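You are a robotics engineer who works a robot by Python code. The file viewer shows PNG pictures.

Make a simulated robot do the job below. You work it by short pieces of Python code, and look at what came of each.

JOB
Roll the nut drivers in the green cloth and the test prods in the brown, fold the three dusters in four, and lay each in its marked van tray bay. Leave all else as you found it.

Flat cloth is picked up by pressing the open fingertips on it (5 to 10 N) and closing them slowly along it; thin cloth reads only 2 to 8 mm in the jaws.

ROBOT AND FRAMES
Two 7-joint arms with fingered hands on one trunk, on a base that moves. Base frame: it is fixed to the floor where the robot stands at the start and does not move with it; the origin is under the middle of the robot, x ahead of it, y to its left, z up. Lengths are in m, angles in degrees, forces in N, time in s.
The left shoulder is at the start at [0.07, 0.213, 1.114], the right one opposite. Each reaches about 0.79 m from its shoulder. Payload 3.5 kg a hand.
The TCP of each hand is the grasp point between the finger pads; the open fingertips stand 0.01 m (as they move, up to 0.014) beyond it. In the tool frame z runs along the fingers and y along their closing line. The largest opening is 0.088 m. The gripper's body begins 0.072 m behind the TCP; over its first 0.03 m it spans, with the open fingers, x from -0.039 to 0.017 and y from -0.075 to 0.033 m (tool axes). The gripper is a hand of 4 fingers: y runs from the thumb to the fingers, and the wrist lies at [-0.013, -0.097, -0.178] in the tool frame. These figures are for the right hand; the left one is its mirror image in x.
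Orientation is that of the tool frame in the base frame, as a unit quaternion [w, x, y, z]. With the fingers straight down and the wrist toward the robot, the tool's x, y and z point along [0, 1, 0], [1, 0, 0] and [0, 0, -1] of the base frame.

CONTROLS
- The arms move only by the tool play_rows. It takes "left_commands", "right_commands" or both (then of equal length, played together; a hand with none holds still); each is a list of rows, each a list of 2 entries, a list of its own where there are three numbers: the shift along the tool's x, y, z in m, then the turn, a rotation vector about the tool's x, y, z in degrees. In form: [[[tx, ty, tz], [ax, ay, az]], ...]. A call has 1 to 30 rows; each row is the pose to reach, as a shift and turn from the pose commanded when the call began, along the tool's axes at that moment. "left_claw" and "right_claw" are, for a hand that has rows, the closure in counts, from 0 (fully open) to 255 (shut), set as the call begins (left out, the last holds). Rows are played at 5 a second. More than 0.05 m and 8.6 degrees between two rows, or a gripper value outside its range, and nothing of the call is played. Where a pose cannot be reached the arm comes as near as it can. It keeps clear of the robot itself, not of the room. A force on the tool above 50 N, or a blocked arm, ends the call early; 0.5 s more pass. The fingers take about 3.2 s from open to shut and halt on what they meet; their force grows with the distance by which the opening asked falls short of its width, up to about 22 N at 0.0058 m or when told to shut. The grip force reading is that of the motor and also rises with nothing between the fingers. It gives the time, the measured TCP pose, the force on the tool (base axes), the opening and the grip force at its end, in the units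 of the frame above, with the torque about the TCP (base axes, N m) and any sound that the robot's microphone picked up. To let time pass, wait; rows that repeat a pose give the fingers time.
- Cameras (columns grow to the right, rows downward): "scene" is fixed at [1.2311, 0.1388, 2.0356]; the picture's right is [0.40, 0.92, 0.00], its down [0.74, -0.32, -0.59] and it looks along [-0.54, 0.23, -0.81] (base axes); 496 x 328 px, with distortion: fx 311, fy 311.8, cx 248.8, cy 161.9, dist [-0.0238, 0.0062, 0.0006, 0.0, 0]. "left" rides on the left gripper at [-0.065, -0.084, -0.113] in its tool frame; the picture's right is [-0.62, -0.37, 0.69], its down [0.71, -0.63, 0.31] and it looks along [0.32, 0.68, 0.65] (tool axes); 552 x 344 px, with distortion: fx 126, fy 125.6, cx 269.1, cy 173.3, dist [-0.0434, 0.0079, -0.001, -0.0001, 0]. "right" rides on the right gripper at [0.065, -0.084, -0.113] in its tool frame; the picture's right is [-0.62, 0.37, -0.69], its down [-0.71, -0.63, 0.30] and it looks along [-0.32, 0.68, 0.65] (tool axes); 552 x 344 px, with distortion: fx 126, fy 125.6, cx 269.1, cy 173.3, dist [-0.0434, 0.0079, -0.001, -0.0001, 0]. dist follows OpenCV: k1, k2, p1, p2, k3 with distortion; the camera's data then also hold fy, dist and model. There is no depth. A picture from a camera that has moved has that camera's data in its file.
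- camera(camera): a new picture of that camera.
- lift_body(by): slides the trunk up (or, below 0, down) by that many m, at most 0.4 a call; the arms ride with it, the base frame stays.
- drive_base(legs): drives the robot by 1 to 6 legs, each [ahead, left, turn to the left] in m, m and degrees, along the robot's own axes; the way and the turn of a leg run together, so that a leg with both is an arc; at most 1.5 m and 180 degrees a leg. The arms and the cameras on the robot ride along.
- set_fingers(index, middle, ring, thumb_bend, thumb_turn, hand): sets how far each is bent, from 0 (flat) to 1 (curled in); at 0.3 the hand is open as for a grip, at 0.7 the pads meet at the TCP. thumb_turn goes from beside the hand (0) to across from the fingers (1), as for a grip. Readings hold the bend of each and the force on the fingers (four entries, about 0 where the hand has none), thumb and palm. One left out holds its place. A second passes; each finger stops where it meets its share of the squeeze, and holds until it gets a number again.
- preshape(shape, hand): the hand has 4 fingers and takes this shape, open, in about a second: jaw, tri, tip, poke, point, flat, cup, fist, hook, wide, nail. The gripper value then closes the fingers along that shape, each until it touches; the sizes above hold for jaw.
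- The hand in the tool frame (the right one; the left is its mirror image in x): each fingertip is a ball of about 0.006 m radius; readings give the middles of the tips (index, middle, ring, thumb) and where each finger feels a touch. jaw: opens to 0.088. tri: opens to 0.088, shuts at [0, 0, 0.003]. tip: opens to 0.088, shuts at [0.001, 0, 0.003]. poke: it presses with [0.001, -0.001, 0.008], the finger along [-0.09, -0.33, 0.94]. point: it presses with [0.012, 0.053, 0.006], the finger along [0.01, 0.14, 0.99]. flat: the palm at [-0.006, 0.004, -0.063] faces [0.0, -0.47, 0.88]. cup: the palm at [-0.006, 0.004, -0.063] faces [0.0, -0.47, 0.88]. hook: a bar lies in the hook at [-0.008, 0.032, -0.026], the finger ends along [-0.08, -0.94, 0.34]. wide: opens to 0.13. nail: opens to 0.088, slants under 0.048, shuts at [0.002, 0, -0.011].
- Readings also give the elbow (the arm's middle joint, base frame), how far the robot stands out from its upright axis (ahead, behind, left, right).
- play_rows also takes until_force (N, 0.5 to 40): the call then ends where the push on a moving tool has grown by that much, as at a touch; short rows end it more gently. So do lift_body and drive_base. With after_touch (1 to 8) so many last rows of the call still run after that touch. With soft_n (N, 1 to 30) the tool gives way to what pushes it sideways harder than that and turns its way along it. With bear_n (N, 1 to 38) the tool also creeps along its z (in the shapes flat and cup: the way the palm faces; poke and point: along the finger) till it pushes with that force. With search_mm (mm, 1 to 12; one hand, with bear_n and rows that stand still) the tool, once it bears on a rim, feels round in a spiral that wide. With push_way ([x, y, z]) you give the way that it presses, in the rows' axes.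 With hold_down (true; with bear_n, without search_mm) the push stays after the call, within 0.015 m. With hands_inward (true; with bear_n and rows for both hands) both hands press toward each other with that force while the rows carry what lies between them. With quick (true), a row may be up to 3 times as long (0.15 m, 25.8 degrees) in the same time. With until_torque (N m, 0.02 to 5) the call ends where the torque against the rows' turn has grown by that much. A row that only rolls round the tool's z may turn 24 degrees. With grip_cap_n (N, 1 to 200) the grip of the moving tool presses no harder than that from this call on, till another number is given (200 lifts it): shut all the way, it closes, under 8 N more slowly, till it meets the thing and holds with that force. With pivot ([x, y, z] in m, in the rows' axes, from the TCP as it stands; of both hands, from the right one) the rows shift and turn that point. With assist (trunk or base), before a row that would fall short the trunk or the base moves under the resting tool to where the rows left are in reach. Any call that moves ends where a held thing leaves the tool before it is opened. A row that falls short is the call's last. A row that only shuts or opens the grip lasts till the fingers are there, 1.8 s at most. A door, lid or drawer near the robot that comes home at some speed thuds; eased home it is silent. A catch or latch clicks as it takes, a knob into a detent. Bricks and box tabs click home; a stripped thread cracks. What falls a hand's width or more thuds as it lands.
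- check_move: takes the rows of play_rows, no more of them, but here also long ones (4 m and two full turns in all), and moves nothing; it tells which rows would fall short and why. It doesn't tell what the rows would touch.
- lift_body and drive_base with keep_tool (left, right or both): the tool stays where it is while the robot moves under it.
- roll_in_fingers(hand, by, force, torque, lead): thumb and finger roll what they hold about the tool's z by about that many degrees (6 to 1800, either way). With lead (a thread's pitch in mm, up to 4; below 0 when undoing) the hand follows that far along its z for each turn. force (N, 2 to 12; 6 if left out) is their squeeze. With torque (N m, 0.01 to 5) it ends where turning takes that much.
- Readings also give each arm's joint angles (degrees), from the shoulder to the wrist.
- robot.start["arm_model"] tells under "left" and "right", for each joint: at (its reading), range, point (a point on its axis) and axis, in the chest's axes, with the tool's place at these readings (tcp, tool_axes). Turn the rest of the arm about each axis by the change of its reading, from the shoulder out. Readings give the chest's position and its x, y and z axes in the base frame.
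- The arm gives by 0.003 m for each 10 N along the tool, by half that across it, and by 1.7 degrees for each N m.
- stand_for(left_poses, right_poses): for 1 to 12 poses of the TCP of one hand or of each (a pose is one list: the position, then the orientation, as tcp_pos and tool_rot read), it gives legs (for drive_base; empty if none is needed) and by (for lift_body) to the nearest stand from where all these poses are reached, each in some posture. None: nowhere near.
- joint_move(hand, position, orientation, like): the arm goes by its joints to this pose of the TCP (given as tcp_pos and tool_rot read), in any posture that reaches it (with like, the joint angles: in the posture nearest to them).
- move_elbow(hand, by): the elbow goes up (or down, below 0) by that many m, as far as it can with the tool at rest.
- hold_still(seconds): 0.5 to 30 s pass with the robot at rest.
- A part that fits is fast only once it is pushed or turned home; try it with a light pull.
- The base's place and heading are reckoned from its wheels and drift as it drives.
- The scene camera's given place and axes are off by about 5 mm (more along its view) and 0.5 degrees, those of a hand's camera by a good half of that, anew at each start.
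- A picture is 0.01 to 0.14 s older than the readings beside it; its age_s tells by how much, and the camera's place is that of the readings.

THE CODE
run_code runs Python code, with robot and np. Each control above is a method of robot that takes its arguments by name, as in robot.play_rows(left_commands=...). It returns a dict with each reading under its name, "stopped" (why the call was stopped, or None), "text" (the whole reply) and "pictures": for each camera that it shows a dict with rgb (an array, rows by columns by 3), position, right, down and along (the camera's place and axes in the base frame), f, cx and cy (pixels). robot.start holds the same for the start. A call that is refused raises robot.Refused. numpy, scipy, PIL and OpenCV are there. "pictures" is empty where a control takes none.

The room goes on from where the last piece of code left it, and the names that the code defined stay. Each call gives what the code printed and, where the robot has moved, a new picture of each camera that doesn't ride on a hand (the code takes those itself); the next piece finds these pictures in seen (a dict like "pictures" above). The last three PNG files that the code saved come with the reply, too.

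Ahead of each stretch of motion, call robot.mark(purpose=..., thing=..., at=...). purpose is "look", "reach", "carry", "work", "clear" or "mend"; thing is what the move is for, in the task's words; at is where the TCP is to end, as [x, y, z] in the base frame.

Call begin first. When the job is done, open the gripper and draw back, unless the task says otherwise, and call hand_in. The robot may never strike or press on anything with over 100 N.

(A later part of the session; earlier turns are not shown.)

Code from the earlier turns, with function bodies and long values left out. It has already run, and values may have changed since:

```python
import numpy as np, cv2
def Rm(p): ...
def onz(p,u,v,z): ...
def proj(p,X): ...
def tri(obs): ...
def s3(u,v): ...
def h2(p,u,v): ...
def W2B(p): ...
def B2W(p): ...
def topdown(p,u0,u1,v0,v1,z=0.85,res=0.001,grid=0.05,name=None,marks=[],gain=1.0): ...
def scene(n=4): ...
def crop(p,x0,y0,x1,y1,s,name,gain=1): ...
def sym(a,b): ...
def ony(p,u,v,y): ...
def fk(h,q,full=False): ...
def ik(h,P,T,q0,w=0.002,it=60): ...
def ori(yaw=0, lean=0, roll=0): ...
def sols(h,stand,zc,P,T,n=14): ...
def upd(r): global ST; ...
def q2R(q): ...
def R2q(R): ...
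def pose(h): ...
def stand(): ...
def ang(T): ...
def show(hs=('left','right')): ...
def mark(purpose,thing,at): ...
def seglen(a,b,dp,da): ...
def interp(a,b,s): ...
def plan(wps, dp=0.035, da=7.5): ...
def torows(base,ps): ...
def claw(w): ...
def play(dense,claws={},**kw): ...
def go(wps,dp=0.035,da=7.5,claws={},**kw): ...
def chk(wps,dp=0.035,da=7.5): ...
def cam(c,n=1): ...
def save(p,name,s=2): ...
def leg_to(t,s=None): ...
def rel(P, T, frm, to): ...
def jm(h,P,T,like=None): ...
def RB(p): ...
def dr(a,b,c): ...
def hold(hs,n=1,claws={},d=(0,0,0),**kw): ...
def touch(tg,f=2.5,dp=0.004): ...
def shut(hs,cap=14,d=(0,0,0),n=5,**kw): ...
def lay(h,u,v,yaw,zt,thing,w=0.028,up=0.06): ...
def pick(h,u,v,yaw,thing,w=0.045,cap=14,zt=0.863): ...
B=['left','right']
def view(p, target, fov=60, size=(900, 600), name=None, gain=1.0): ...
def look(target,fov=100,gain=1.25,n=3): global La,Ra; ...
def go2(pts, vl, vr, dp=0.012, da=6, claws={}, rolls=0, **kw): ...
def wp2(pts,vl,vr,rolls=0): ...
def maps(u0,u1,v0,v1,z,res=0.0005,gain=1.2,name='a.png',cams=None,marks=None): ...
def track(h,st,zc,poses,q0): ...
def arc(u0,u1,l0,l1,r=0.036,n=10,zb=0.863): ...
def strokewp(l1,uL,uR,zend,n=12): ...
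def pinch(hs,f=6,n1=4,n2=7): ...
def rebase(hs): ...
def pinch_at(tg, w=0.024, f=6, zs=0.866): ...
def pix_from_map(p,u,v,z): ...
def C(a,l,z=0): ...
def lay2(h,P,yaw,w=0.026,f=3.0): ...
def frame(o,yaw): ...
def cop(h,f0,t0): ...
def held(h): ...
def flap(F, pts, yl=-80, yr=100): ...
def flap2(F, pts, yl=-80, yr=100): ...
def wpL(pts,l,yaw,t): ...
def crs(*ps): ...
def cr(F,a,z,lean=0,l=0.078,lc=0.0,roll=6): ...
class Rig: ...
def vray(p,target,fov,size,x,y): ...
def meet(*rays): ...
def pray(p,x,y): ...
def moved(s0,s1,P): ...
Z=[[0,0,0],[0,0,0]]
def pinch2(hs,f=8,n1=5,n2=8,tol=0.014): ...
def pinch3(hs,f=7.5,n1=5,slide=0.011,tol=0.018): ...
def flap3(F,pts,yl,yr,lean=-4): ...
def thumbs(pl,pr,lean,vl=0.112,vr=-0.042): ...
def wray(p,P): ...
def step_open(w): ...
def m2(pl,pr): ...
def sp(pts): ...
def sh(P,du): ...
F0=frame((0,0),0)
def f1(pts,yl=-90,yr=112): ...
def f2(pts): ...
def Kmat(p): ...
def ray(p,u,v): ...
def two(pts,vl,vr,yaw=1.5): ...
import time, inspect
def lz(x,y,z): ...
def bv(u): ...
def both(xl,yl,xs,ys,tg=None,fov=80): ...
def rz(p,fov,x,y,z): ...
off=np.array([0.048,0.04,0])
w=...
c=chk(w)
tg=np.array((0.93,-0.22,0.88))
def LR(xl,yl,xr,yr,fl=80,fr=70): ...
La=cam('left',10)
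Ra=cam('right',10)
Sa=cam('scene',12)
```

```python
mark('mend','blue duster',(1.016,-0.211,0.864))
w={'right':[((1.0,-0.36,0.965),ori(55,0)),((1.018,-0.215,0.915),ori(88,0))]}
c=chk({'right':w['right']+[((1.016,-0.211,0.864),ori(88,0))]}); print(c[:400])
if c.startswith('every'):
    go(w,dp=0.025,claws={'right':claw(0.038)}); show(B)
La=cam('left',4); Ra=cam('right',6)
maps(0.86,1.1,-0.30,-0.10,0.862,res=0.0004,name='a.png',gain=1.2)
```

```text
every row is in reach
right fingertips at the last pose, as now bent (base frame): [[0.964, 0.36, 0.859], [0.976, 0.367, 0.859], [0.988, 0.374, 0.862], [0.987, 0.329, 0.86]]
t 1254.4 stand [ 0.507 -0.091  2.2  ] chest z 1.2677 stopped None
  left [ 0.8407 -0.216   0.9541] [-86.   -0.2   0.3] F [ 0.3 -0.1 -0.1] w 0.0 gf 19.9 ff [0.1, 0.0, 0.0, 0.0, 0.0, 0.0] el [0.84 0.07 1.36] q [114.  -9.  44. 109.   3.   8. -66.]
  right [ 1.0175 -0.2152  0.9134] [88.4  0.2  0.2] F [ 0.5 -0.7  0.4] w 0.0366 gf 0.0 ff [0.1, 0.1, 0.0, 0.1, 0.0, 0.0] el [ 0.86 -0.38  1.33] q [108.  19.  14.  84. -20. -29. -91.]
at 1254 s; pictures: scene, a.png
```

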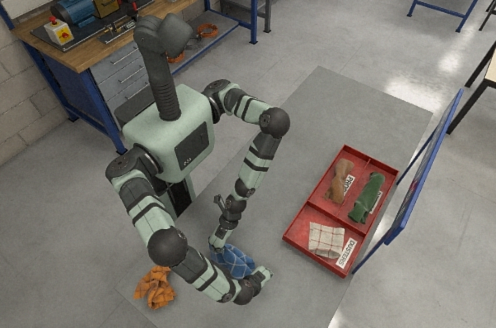

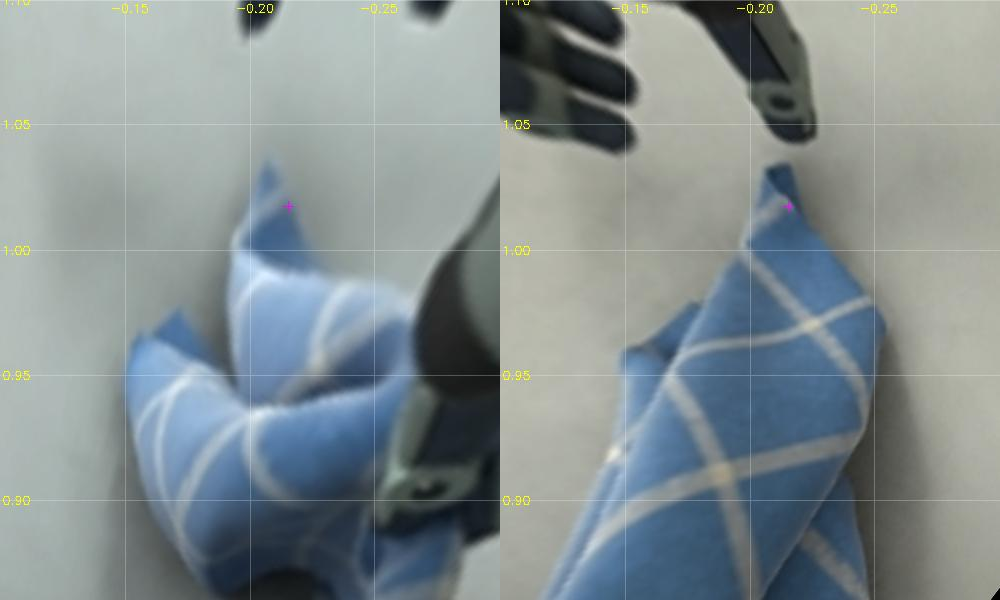

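```python
go({'right':[((1.014,-0.212,0.885),ori(88,0)),((1.014,-0.212,0.865),ori(88,0))]},dp=0.014); show(['right'])
upd(robot.play_rows(bear_n=3,grip_cap_n=20,right_commands=[Z]*8,right_claw=255)); show(['right']); print(held('right'))
w={'right':[((1.012,-0.215,0.885),ori(88,0)),((0.995,-0.27,0.905),ori(88,0)),((0.965,-0.335,0.905),ori(88,0))]}
if held('right')>0.0075:
    c=chk(w); print(c[:60]); go(w,dp=0.014); show(B); print(held('right'))
La=cam('left',6); Ra=cam('right',6); Sa=cam('scene',6)
maps(0.78,1.1,-0.40,-0.10,0.862,res=0.0005,name='a.png',gain=1.2)
topdown(Sa,0.72,1.1,-0.45,-0.09,z=0.858,res=0.0005,name='b.png',gain=1.1)
```

```text
t 1255.9 stand [ 0.507 -0.091  2.2  ] chest z 1.2679 stopped None
  right [ 1.0143 -0.2124  0.8644] [87.8  0.2 -0.3] F [ 0.5 -0.8  0.7] w 0.0366 gf 0.0 ff [0.1, 0.0, 0.0, 0.0, 0.1, 0.0] el [ 0.87 -0.38  1.28] q [ 99.  19.  16.  78. -19. -26. -93.]
t 1259.4 stand [ 0.507 -0.091  2.2  ] chest z 1.2679 stopped None
  right [ 1.0146 -0.2125  0.864 ] [87.8  0.2 -0.4] F [ 1.1 -0.3  3.3] w 0.0 gf 20.4 ff [0.0, 0.0, 0.1, 0.1, 0.1, 0.0] el [ 0.87 -0.38  1.28] q [ 99.  19.  16.  78. -19. -26. -93.]
0.0123
every row is in reach
right fingertips at the last pose, as 
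t 1262.4 stand [ 0.507 -0.091  2.2  ] chest z 1.2678 stopped None
  left [ 0.8404 -0.2164  0.9542] [-86.   -0.2   0.3] F [0.4 0.  0. ] w 0.0 gf 20.0 ff [0.1, 0.0, 0.1, 0.0, 0.1, 0.1] el [0.84 0.07 1.37] q [114.  -9.  44. 109.   3.   8. -66.]
  right [ 0.9642 -0.3357  0.9047] [88.1 -0.1  0.2] F [ 0.7 -0.4  0.6] w 0.0 gf 19.6 ff [0.0, 0.0, 0.1, 0.1, 0.0, 0.0] el [ 0.83 -0.45  1.34] q [ 113.   33.    1.   92.  -24.  -32. -104.]
0.0123
at 1262 s; pictures: scene, a.png, b.png
```

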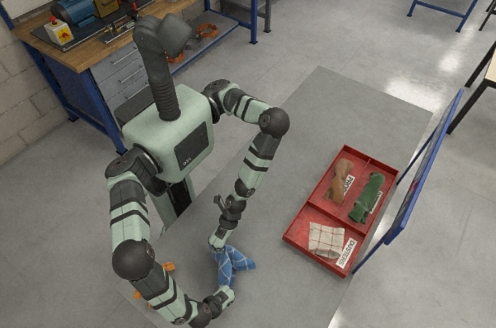

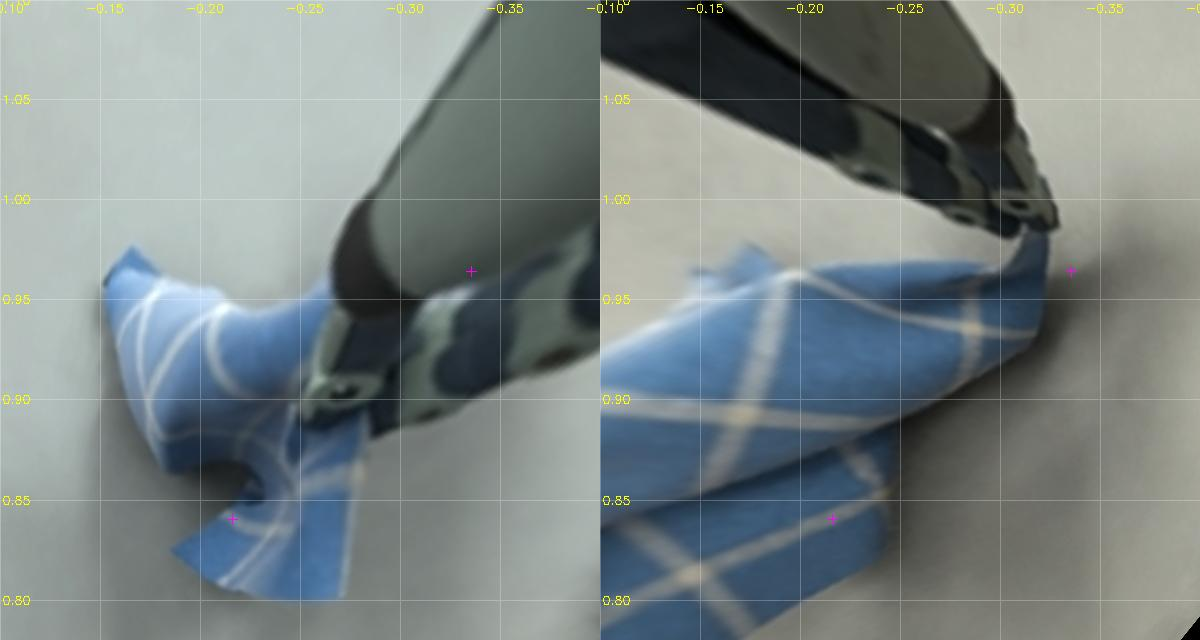

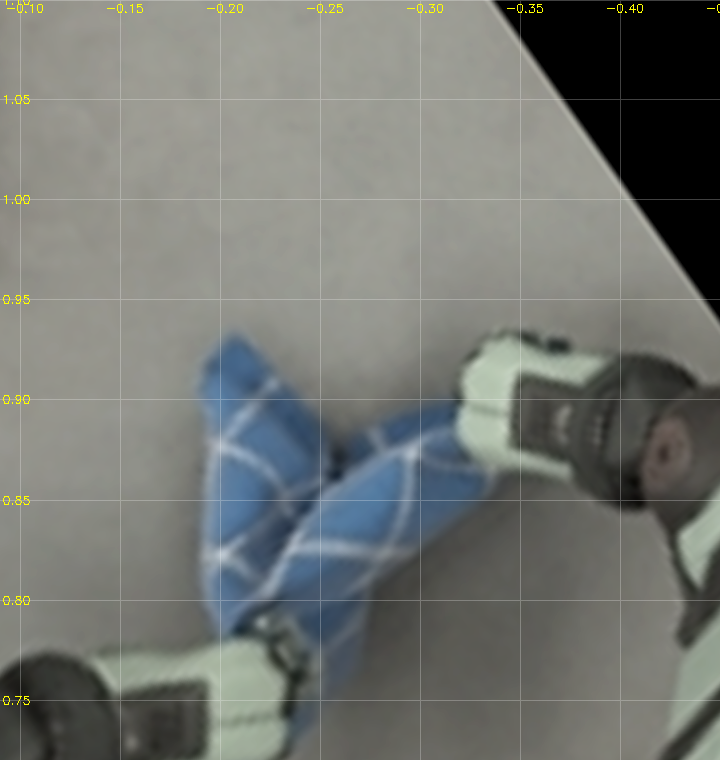

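```python
mark('mend','blue duster',(0.958,-0.168,0.862))
hold(['left'],4,claws={'left':claw(0.038)})
w={'left':[((0.86,-0.205,0.97),ori(-84,0)),((0.92,-0.18,0.955),ori(-78,0)),((0.96,-0.167,0.915),ori(-75,0))]}
c=chk(w); print(c[:60])
if c.startswith('every'):
    go(w,dp=0.022); show(B)
La=cam('left',6); Ra=cam('right',6); Sa=cam('scene',6)
maps(0.78,1.05,-0.38,-0.10,0.860,res=0.0004,name='a.png',gain=1.2)
view(La,(0.95,-0.17,0.865),fov=50,name='b.png',gain=1.2)
```

```text
every row is in reach
left fingertips at the last pose, as n
t 1266.6 stand [ 0.507 -0.091  2.2  ] chest z 1.2678 stopped None
  left [ 0.9598 -0.1669  0.9144] [-74.9   0.2   0.2] F [ 0.3  0.1 -0.2] w 0.037 gf 0.0 ff [0.0, 0.0, 0.0, 0.0, 0.0, 0.0] el [0.86 0.1  1.32] q [105.  -3.  35.  90.  -1.  -2. -68.]
  right [ 0.9651 -0.3353  0.9051] [88.1 -0.1  0.2] F [ 0.6 -0.9  0.5] w 0.0 gf 19.8 ff [0.0, 0.1, 0.0, 0.1, 0.0, 0.1] el [ 0.83 -0.45  1.34] q [ 113.   33.    1.   92.  -24.  -32. -104.]
at 1267 s; pictures: scene, a.png, b.png
```

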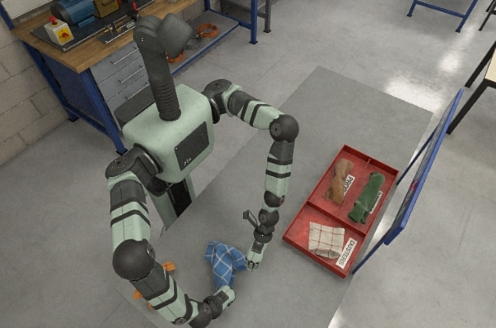

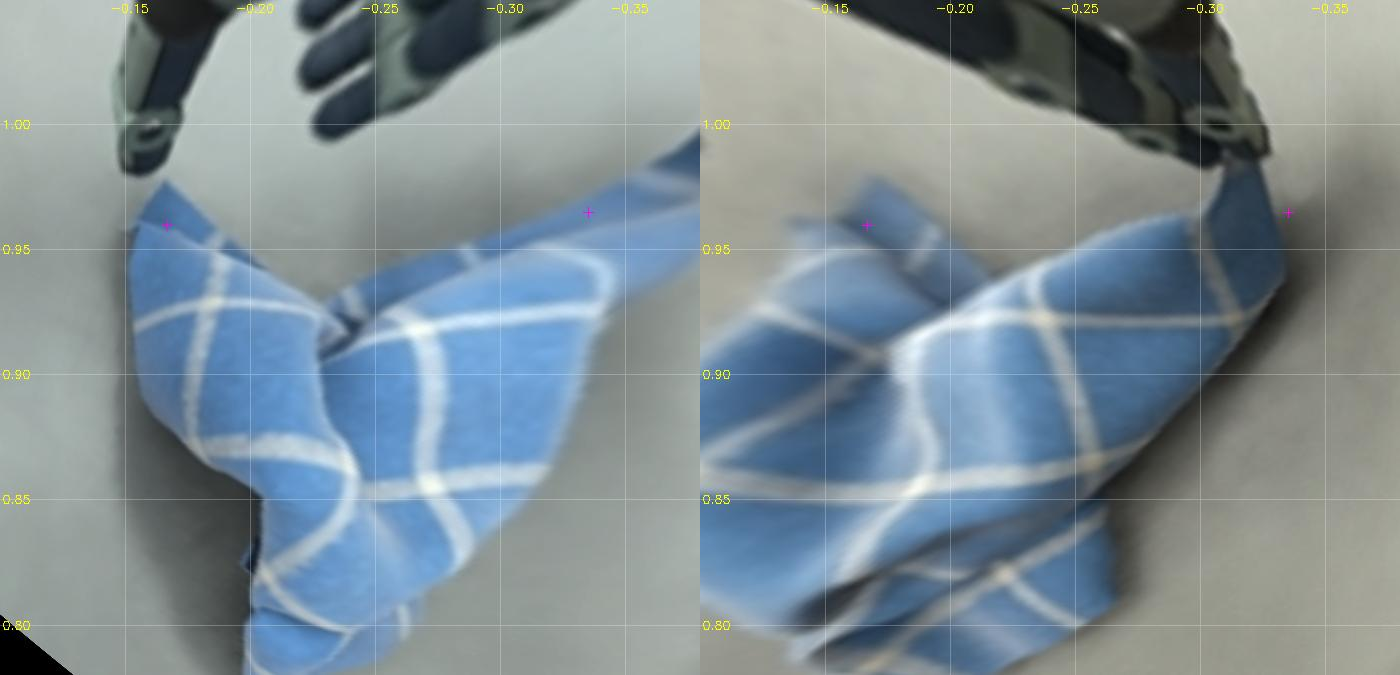

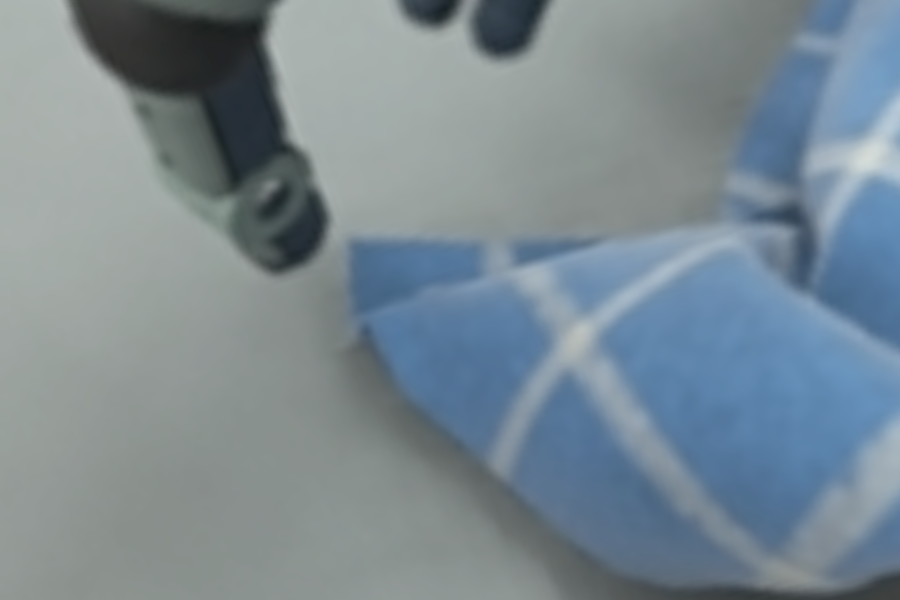

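```python
go({'left':[((0.957,-0.168,0.89),ori(-82,0.3)),((0.956,-0.168,0.864),ori(-84,0.3))]},dp=0.014); show(['left'])
upd(robot.play_rows(bear_n=6,left_commands=[Z]*3))
upd(robot.play_rows(bear_n=6,grip_cap_n=20,left_commands=[Z]*8,left_claw=255)); show(['left']); print(held('left'))
if held('left')>0.0075:
    go({'left':[((0.958,-0.165,0.885),ori(-84,0)),((0.962,-0.15,0.91),ori(-84,0))]},dp=0.014); show(B); print(held('left'))
La=cam('left',6); Ra=cam('right',6); Sa=cam('scene',6)
view(Ra,pose('left')[0]-[0,0.02,0.02],fov=45,name='a.png',gain=1.2)
view(La,pose('right')[0]-[0,-0.02,0.02],fov=45,name='b.png',gain=1.2)
```

```text
t 1267.8 stand [ 0.507 -0.091  2.2  ] chest z 1.2678 stopped None
  left [ 0.9564 -0.1676  0.8644] [-84.    0.3  -0.5] F [ 0.2 -0.  -0.1] w 0.037 gf 0.1 ff [0.0, 0.0, 0.0, 0.1, 0.0, 0.1] el [0.86 0.09 1.28] q [ 96.  -6.  31.  80.  -6.  -9. -77.]
t 1272.6 stand [ 0.507 -0.091  2.2  ] chest z 1.2678 stopped None
  left [ 0.9565 -0.1683  0.8618] [-83.9   0.1  -0.1] F [0.6 1.3 6.3] w 0.0 gf 20.0 ff [0.1, 0.1, 0.0, 0.0, 0.1, 0.1] el [0.86 0.09 1.27] q [ 96.  -6.  30.  79.  -7.  -9. -77.]
0.0114
t 1274.2 stand [ 0.507 -0.091  2.2  ] chest z 1.2679 stopped None
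  left [ 0.9609 -0.1492  0.9077] [-83.9   0.1  -0.2] F [ 0.2  0.2 -0.1] w 0.0 gf 19.8 ff [0.1, 0.1, 0.0, 0.0, 0.0, 0.1] el [0.86 0.1  1.32] q [104.  -3.  31.  87.  -7. -10. -76.]
  right [ 0.9652 -0.3351  0.9052] [88.1 -0.1  0.2] F [ 1.  -0.4  0.6] w 0.0 gf 19.7 ff [0.0, 0.1, 0.0, 0.1, 0.1, 0.1] el [ 0.83 -0.45  1.34] q [ 113.   33.    1.   92.  -24.  -32. -104.]
0.0079
at 1275 s; pictures: scene, a.png, b.png
```

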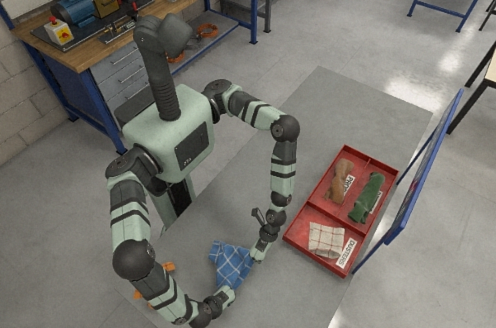

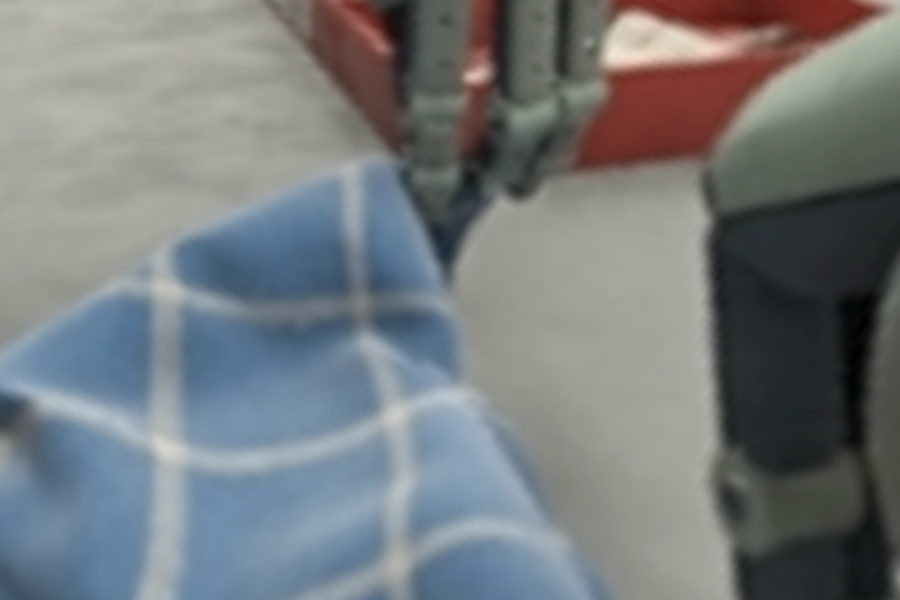

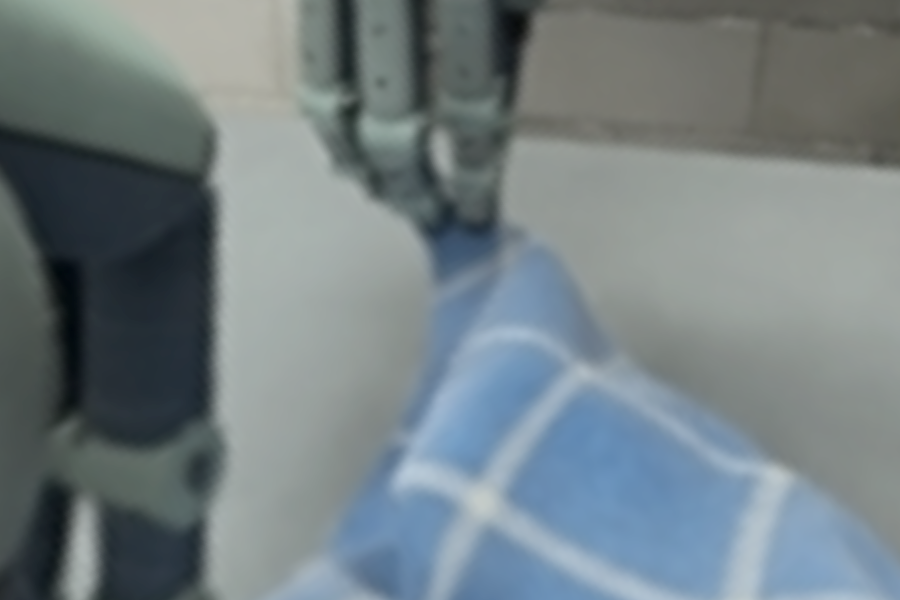

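```python
mark('mend','blue duster',(0.96,-0.235,1.125))
def hh(pts,vc,half): return {'left':[((u-0.004,vc+s,z),ori(-y+2,0)) if l==0 else ((u-0.004,vc+s,z),F0.tilt(ori(-y+2,0),l)) for (u,z,y,l),s in zip(pts,half)],'right':[((u+0.004,vc-s,z+0.001),ori(y+2,0)) if l==0 else ((u+0.004,vc-s,z+0.001),F0.tilt(ori(y+2,0),l)) for (u,z,y,l),s in zip(pts,half)]}
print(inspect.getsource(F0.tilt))
w=hh([(0.955,0.96,84,0),(0.945,1.05,80,-5),(0.96,1.13,78,-10)],-0.238,[0.104,0.11,0.112])
c=chk(w); print(c[:400])
```

```text
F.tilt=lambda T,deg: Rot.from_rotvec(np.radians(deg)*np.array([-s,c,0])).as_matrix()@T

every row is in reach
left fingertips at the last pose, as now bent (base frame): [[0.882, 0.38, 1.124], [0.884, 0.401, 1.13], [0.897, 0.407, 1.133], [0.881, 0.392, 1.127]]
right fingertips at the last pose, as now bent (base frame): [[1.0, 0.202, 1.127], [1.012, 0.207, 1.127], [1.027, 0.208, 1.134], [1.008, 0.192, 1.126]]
at 1275 s; pictures: scene
```

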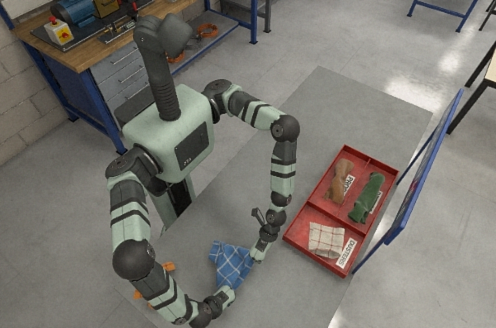

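```python
go(w,dp=0.016); show(B); print([held(h) for h in B])
La=cam('left',4); Ra=cam('right',4); Sa=cam('scene',6)
tg=np.array((0.96,-0.238,1.02))
view(La,tg,fov=100,name='a.png',gain=1.3); view(Ra,tg,fov=100,name='b.png',gain=1.3); crop(Sa,190,220,300,328,7,'c.png',1.2)
```

```text
t 1278.2 stand [ 0.507 -0.091  2.2  ] chest z 1.2676 stopped None
  left [ 0.956  -0.1265  1.1312] [-76.5  -2.3   9.8] F [ 0.3 -3.4 -0.5] w 0.0 gf 20.3 ff [0.0, 0.1, 0.1, 0.0, 0.0, 0.0] el [0.77 0.16 1.48] q [142.   9.  40. 112.   2.  -9. -61.]
  right [ 0.9638 -0.349   1.1312] [80.1 -1.7 -9.5] F [0.1 2.9 0.3] w 0.0 gf 20.3 ff [0.0, 0.1, 0.0, 0.1, 0.1, 0.0] el [ 0.7  -0.46  1.49] q [160.  33. -13. 112. -19. -38. -95.]
[0.0086, 0.0124]
at 1282 s; pictures: scene, a.png, b.png, c.png
```

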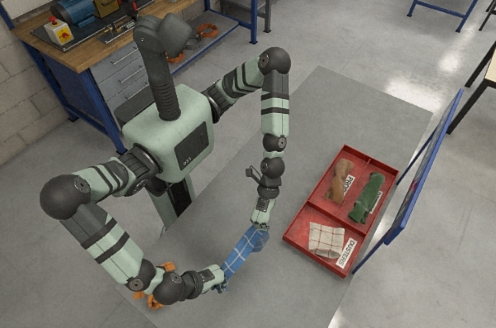

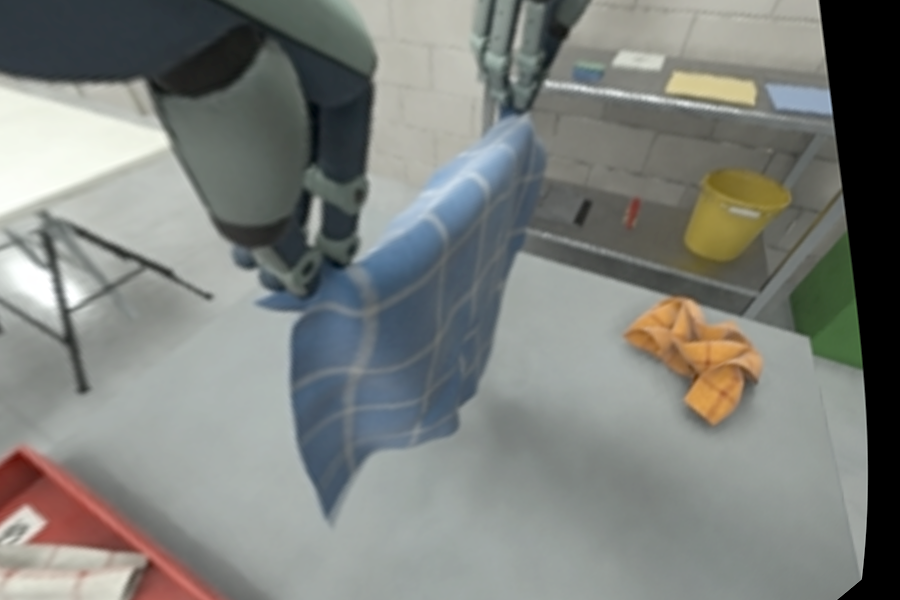

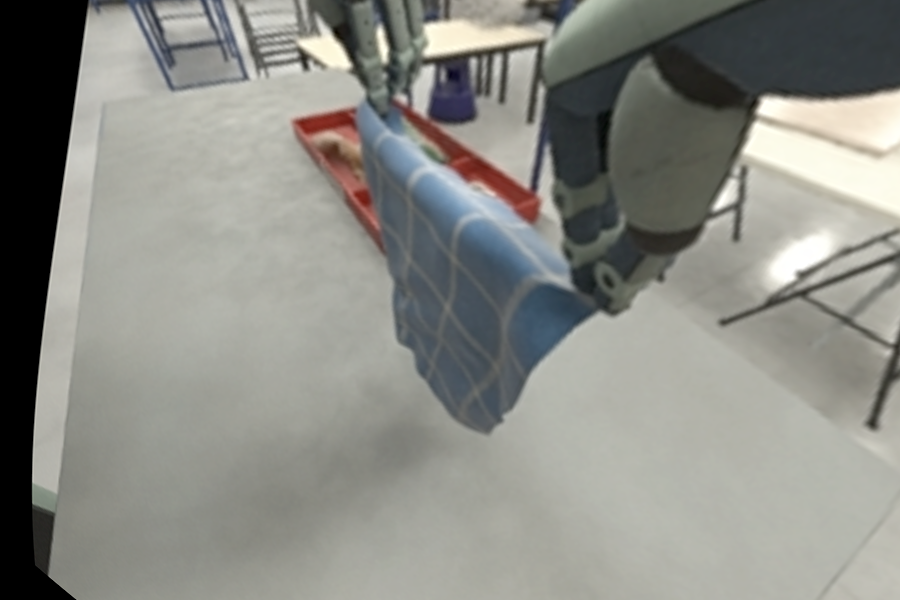

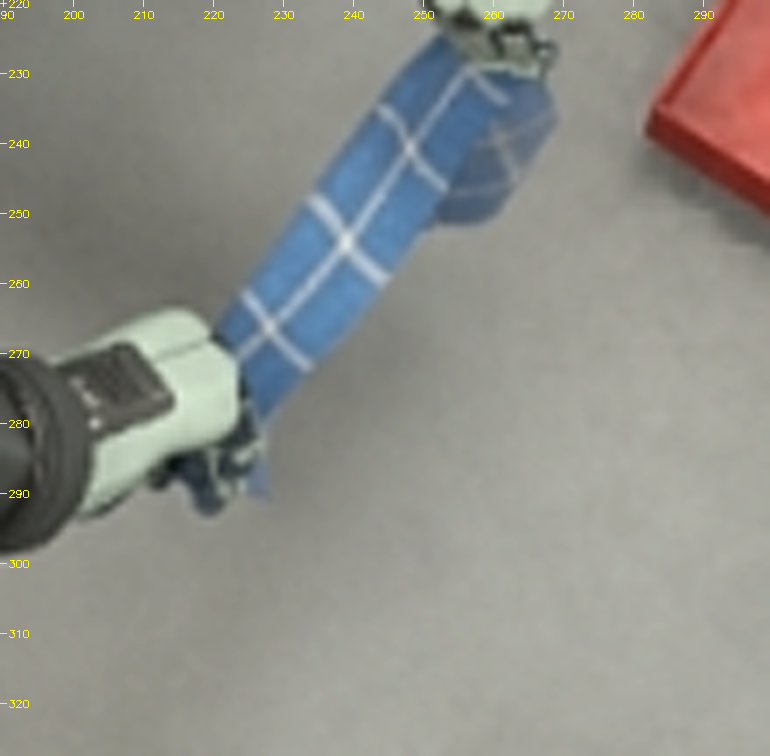

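```python
def rz(p,fov,x,y,z):
    o,d=vray(p,tg,fov,(900,600),x,y); return np.round(o+d*(z-o[2])/d[2],3)
print([rz(La,100,330,520,z) for z in (0.87,0.89,0.91)]); print([rz(La,100,458,430,z) for z in (0.87,0.89,0.91)]); print([rz(Ra,100,490,432,z) for z in (0.87,0.89,0.91)]); print([rz(Ra,100,400,340,z) for z in (0.87,0.89,0.91)])
for x,y in [(227.5,290.5),(268.5,236),(257,251)]: print((x,y),[np.round(B2W(onz(Sa,x,y,z))+off,3) for z in (0.87,0.89,0.91)])
w=hh([(1.02,1.13,76,-15),(1.085,1.115,74,-20),(1.085,1.09,74,-20),(1.06,1.065,76,-18),(1.0,1.02,80,-12),(0.935,0.975,82,-5)],-0.238,[0.108]*6)
w2=hh([(0.96,0.965,83,-3),(1.0,0.935,84,0),(1.03,0.90,85,0),(1.045,0.875,85,0)],-0.238,[0.108]*4)
print(chk({h:w[h]+w2[h] for h in B})[:500])
```

```text
[array([ 0.989, -0.088,  0.87 ]), array([ 0.982, -0.087,  0.89 ]), array([ 0.974, -0.085,  0.91 ])]
[array([ 0.936, -0.213,  0.87 ]), array([ 0.931, -0.204,  0.89 ]), array([ 0.927, -0.196,  0.91 ])]
[array([ 0.979, -0.288,  0.87 ]), array([ 0.973, -0.296,  0.89 ]), array([ 0.967, -0.303,  0.91 ])]
[array([ 0.942, -0.14 ,  0.87 ]), array([ 0.938, -0.156,  0.89 ]), array([ 0.934, -0.171,  0.91 ])]
(227.5, 290.5) [array([ 0.947, -0.295,  0.87 ]), array([ 0.951, -0.298,  0.89 ]), array([ 0.955, -0.301,  0.91 ])]
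(268.5, 236) [array([ 0.955, -0.038,  0.87 ]), array([ 0.959, -0.046,  0.89 ]), array([ 0.962, -0.053,  0.91 ])]
(257, 251) [array([ 0.952, -0.114,  0.87 ]), array([ 0.956, -0.121,  0.89 ]), array([ 0.959, -0.127,  0.91 ])]
every row is in reach
left fingertips at the last pose, as now bent (base frame): [[0.956, 0.42, 0.869], [0.96, 0.44, 0.873], [0.974, 0.446, 0.873], [0.956, 0.431, 0.872]]
right fingertips at the last pose, as now bent (base frame): [[1.072, 0.248, 0.873], [1.084, 0.254, 0.871], [1.099, 0.258, 0.876], [1.081, 0.239, 0.872]]
at 1285 s; pictures: scene
```

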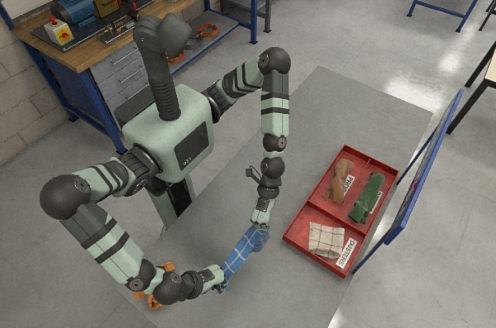

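```python
mark('work','blue duster',(0.935,-0.238,0.975))
w=hh([(1.03,1.13,76,-15),(1.095,1.12,74,-20),(1.10,1.095,74,-20),(1.075,1.072,76,-18),(1.01,1.03,80,-12),(0.935,0.985,82,-5)],-0.245,[0.108]*6)
c=chk(w); print(c[:60])
if c.startswith('every'):
    go({h:w[h][:2] for h in B},dp=0.014); go({h:w[h][2:] for h in B},dp=0.012); show(B); print([held(h) for h in B])
La=cam('left',4); Ra=cam('right',4); Sa=cam('scene',6)
maps(0.86,1.17,-0.40,-0.07,0.856,res=0.0005,name='a.png',gain=1.2)
topdown(Sa,0.8,1.12,-0.45,-0.09,z=0.856,res=0.0005,name='b.png',gain=1.1)
```

```text
every row is in reach
left fingertips at the last pose, as n
t 1292.7 stand [ 0.507 -0.091  2.2  ] chest z 1.2665 stopped None
  left [ 0.9306 -0.1362  0.9855] [-80.4  -1.    4.5] F [ 0.4 -1.2 -0.1] w 0.0 gf 20.3 ff [0.1, 0.0, 0.0, 0.1, 0.0, 0.0] el [0.83 0.13 1.4 ] q [121.   2.  33. 108.  -5.   1. -71.]
  right [ 0.9383 -0.3522  0.9852] [83.9 -0.3 -5. ] F [0.5 0.5 0.4] w 0.0 gf 19.6 ff [0.1, 0.0, 0.0, 0.0, 0.0, 0.1] el [ 0.77 -0.47  1.42] q [ 135.   35.  -12.  110.  -23.  -27. -107.]
[0.0072, 0.0129]
at 1296 s; pictures: scene, a.png, b.png
```

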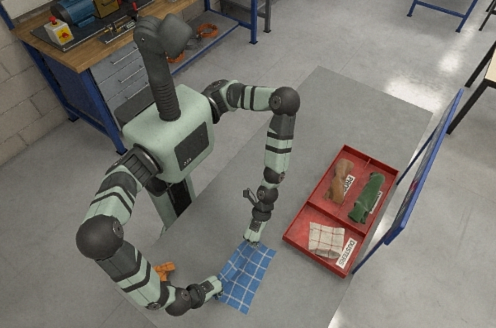

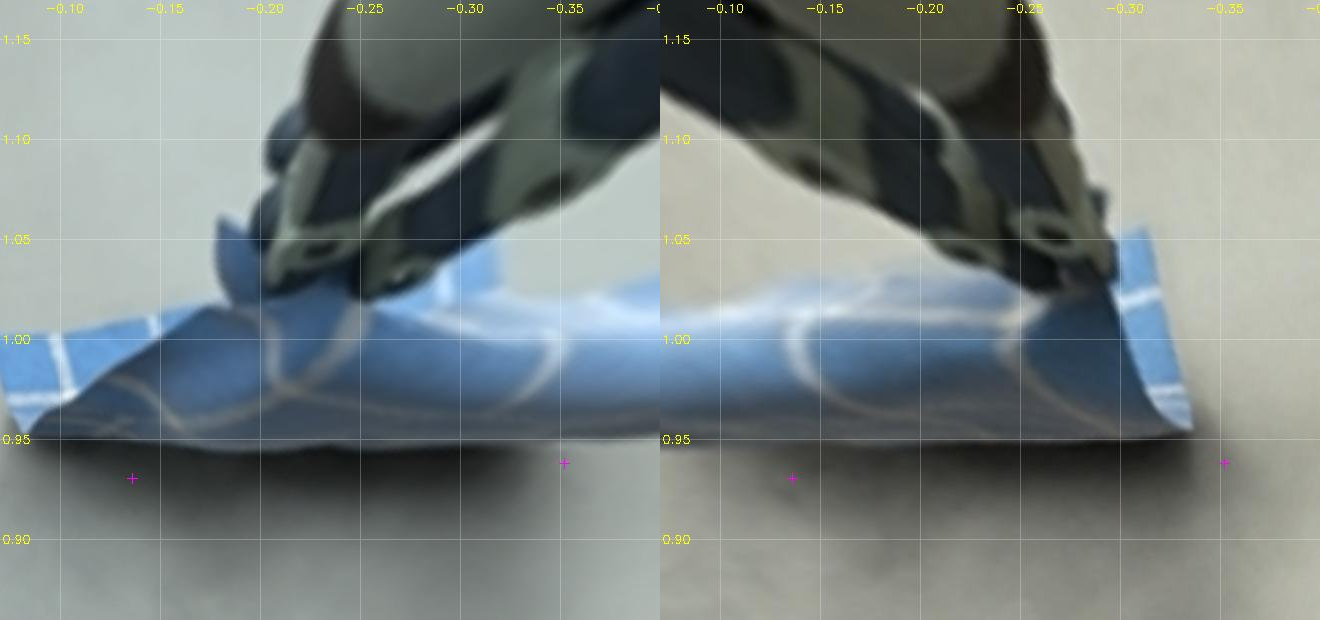

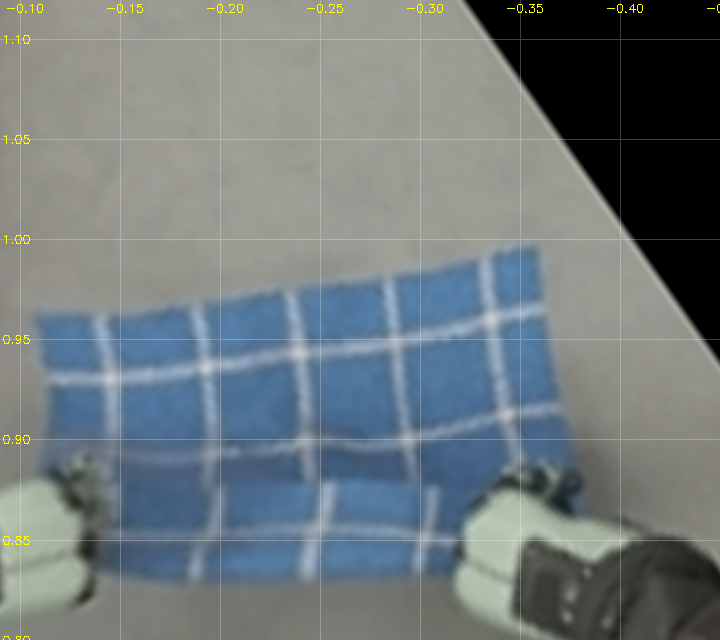

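```python
mark('work','blue duster',(1.01,-0.196,0.875))
w={'left':[((0.905,-0.115,0.96),ori(-76,0)),((0.925,-0.106,0.94),ori(-75,0)),((0.958,-0.098,0.91),ori(-75,0)),((0.98,-0.093,0.882),ori(-75,0))],
   'right':[((0.945,-0.326,0.968),ori(88,0)),((0.975,-0.315,0.947),ori(90,0)),((1.012,-0.306,0.915),ori(90,0)),((1.035,-0.301,0.883),ori(90,0))]}
c=chk(w); print(c[:300])
if c.startswith('every'):
    go(w,dp=0.012); show(B); print([held(h) for h in B])
La=cam('left',4); Ra=cam('right',4); Sa=cam('scene',6)
maps(0.84,1.12,-0.38,-0.03,0.858,res=0.0005,name='a.png',gain=1.2)
topdown(Sa,0.8,1.12,-0.45,-0.07,z=0.858,res=0.0005,name='b.png',gain=1.1)
```

```text
every row is in reach
left fingertips at the last pose, as now bent (base frame): [[0.885, 0.421, 0.877], [0.887, 0.441, 0.881], [0.9, 0.448, 0.881], [0.884, 0.431, 0.88]]
right fingertips at the last pose, as now bent (base frame): [[1.035, 0.28, 0.88], [1.046, 0.287, 0.878], [1.061, 0.291, 0.883],
t 1300.7 stand [ 0.507 -0.091  2.2  ] chest z 1.2667 stopped None
  left [ 0.9801 -0.0923  0.8814] [-75.    0.2  -0.2] F [ 0.5 -1.  -0.1] w 0.0 gf 19.5 ff [0.0, 0.0, 0.0, 0.0, 0.0, 0.0] el [0.86 0.14 1.3 ] q [102.   4.  26.  88.  -9.  -6. -75.]
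  right [ 1.0347 -0.3     0.8835] [90.1 -0.2  0.2] F [0.1 0.4 0.9] w 0.0 gf 20.2 ff [0.0, 0.1, 0.0, 0.0, 0.1, 0.0] el [ 0.85 -0.42  1.28] q [ 99.  26.  11.  69. -26. -41. -95.]
[0.0072, 0.0124]
at 1304 s; pictures: scene, a.png, b.png
```

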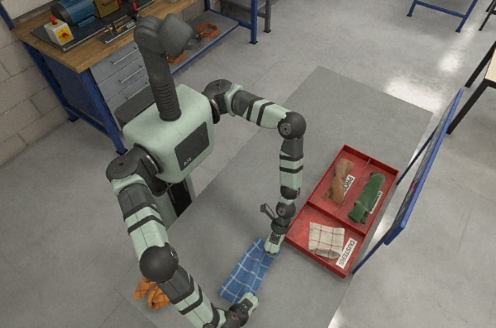

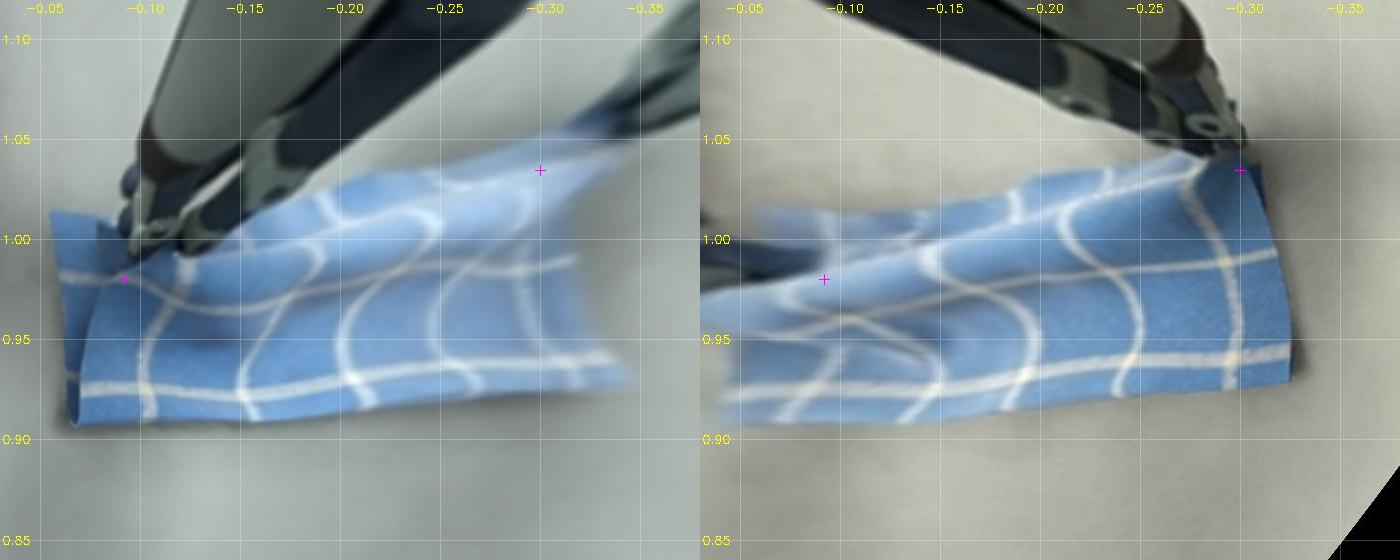

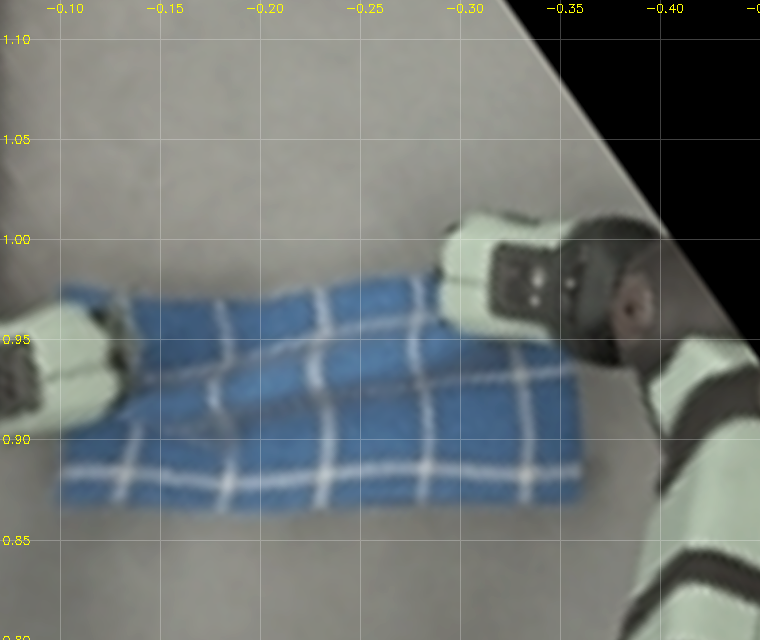

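```python
mark('work','blue duster',(1.005,-0.196,0.877))
w={'left':[((0.955,-0.095,0.915),ori(-76,0)),((0.915,-0.10,0.94),ori(-78,0)),((0.878,-0.103,0.937),ori(-78,0))],
   'right':[((1.0,-0.305,0.922),ori(90,0)),((0.95,-0.312,0.95),ori(88,0)),((0.908,-0.316,0.95),ori(88,0))]}
c=chk(w); print(c[:60])
if c.startswith('every'):
    go(w,dp=0.014); show(B); print([held(h) for h in B])
La=cam('left',4); Ra=cam('right',4); Sa=cam('scene',6)
maps(0.82,1.1,-0.38,-0.03,0.856,res=0.0005,name='a.png',gain=1.2)
topdown(Sa,0.76,1.08,-0.45,-0.07,z=0.856,res=0.0005,name='b.png',gain=1.1)
```

```text
every row is in reach
left fingertips at the last pose, as n
t 1307.7 stand [ 0.507 -0.091  2.2  ] chest z 1.2674 stopped None
  left [ 0.8773 -0.1035  0.9372] [-77.9  -0.1   0.6] F [ 0.7 -1.4 -0.2] w 0.0 gf 19.5 ff [0.0, 0.0, 0.0, 0.1, 0.0, 0.0] el [0.84 0.15 1.37] q [115.   6.  30. 117.  -7.  10. -75.]
  right [ 0.9083 -0.3167  0.9492] [88.2 -0.2 -0.3] F [0.4 0.5 0.9] w 0.0 gf 20.2 ff [0.0, 0.0, 0.0, 0.0, 0.1, 0.0] el [ 0.8  -0.46  1.39] q [ 127.   33.   -6.  112.  -22.  -24. -108.]
[0.0072, 0.0124]
at 1311 s; pictures: scene, a.png, b.png
```

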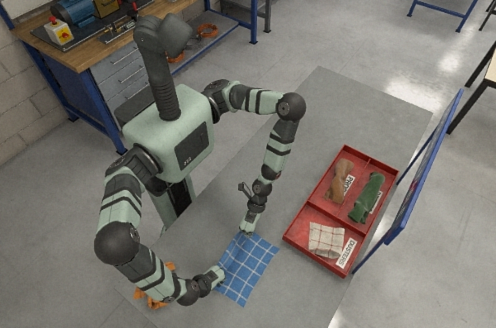

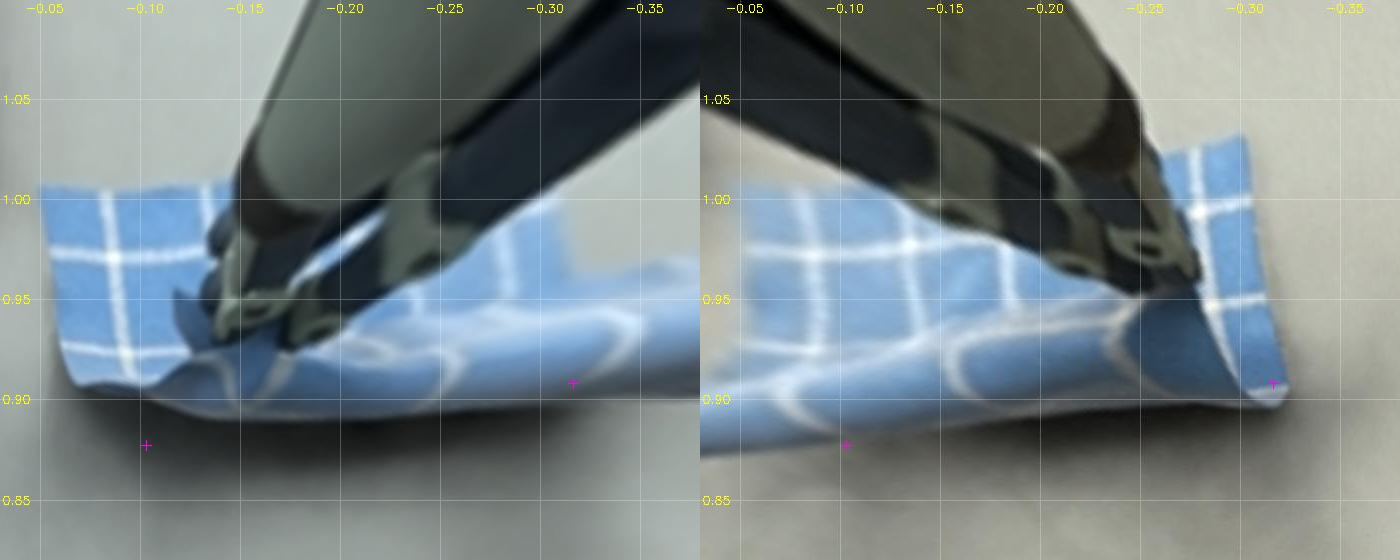

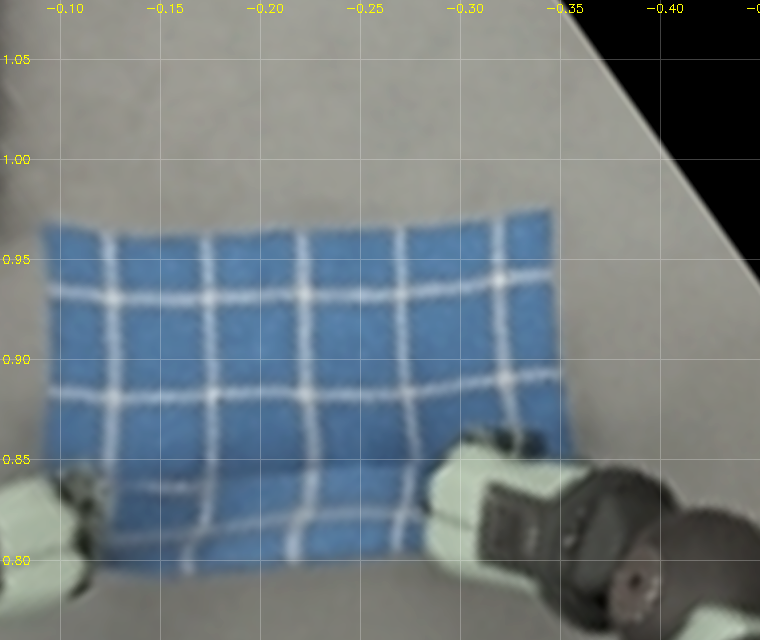

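```python
w={'left':[((0.872,-0.10,0.92),ori(-78,0)),((0.895,-0.096,0.922),ori(-78,0)),((0.93,-0.09,0.917),ori(-78,0)),((0.958,-0.086,0.898),ori(-78,0)),((0.972,-0.084,0.878),ori(-78,0))],
   'right':[((0.905,-0.312,0.942),ori(88,0)),((0.93,-0.308,0.945),ori(88,0)),((0.968,-0.302,0.935),ori(90,0)),((0.998,-0.297,0.908),ori(90,0)),((1.014,-0.294,0.88),ori(90,0))]}
c=chk(w); print(c[:60])
if c.startswith('every'):
    go(w,dp=0.012); show(B); print([held(h) for h in B])
La=cam('left',4); Ra=cam('right',4); Sa=cam('scene',6)
maps(0.82,1.1,-0.38,-0.03,0.858,res=0.0005,name='a.png',gain=1.2)
topdown(Sa,0.76,1.08,-0.45,-0.07,z=0.858,res=0.0005,name='b.png',gain=1.1)
```

```text
every row is in reach
left fingertips at the last pose, as n
t 1317.9 stand [ 0.507 -0.091  2.2  ] chest z 1.2676 stopped None
  left [ 0.9714 -0.0837  0.8779] [-77.9  -0.2  -0.2] F [ 0.5 -0.8  0. ] w 0.0 gf 20.1 ff [0.0, 0.0, 0.0, 0.0, 0.0, 0.2] el [0.86 0.14 1.3 ] q [102.   5.  25.  89. -11.  -7. -79.]
  right [ 1.0141 -0.2939  0.8798] [89.4 -0.2  0.2] F [0.8 0.3 0.9] w 0.0 gf 19.7 ff [0.1, 0.0, 0.0, 0.0, 0.1, 0.0] el [ 0.85 -0.42  1.29] q [102.  27.  10.  76. -25. -36. -97.]
[0.0072, 0.0124]
at 1321 s; pictures: scene, a.png, b.png
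```

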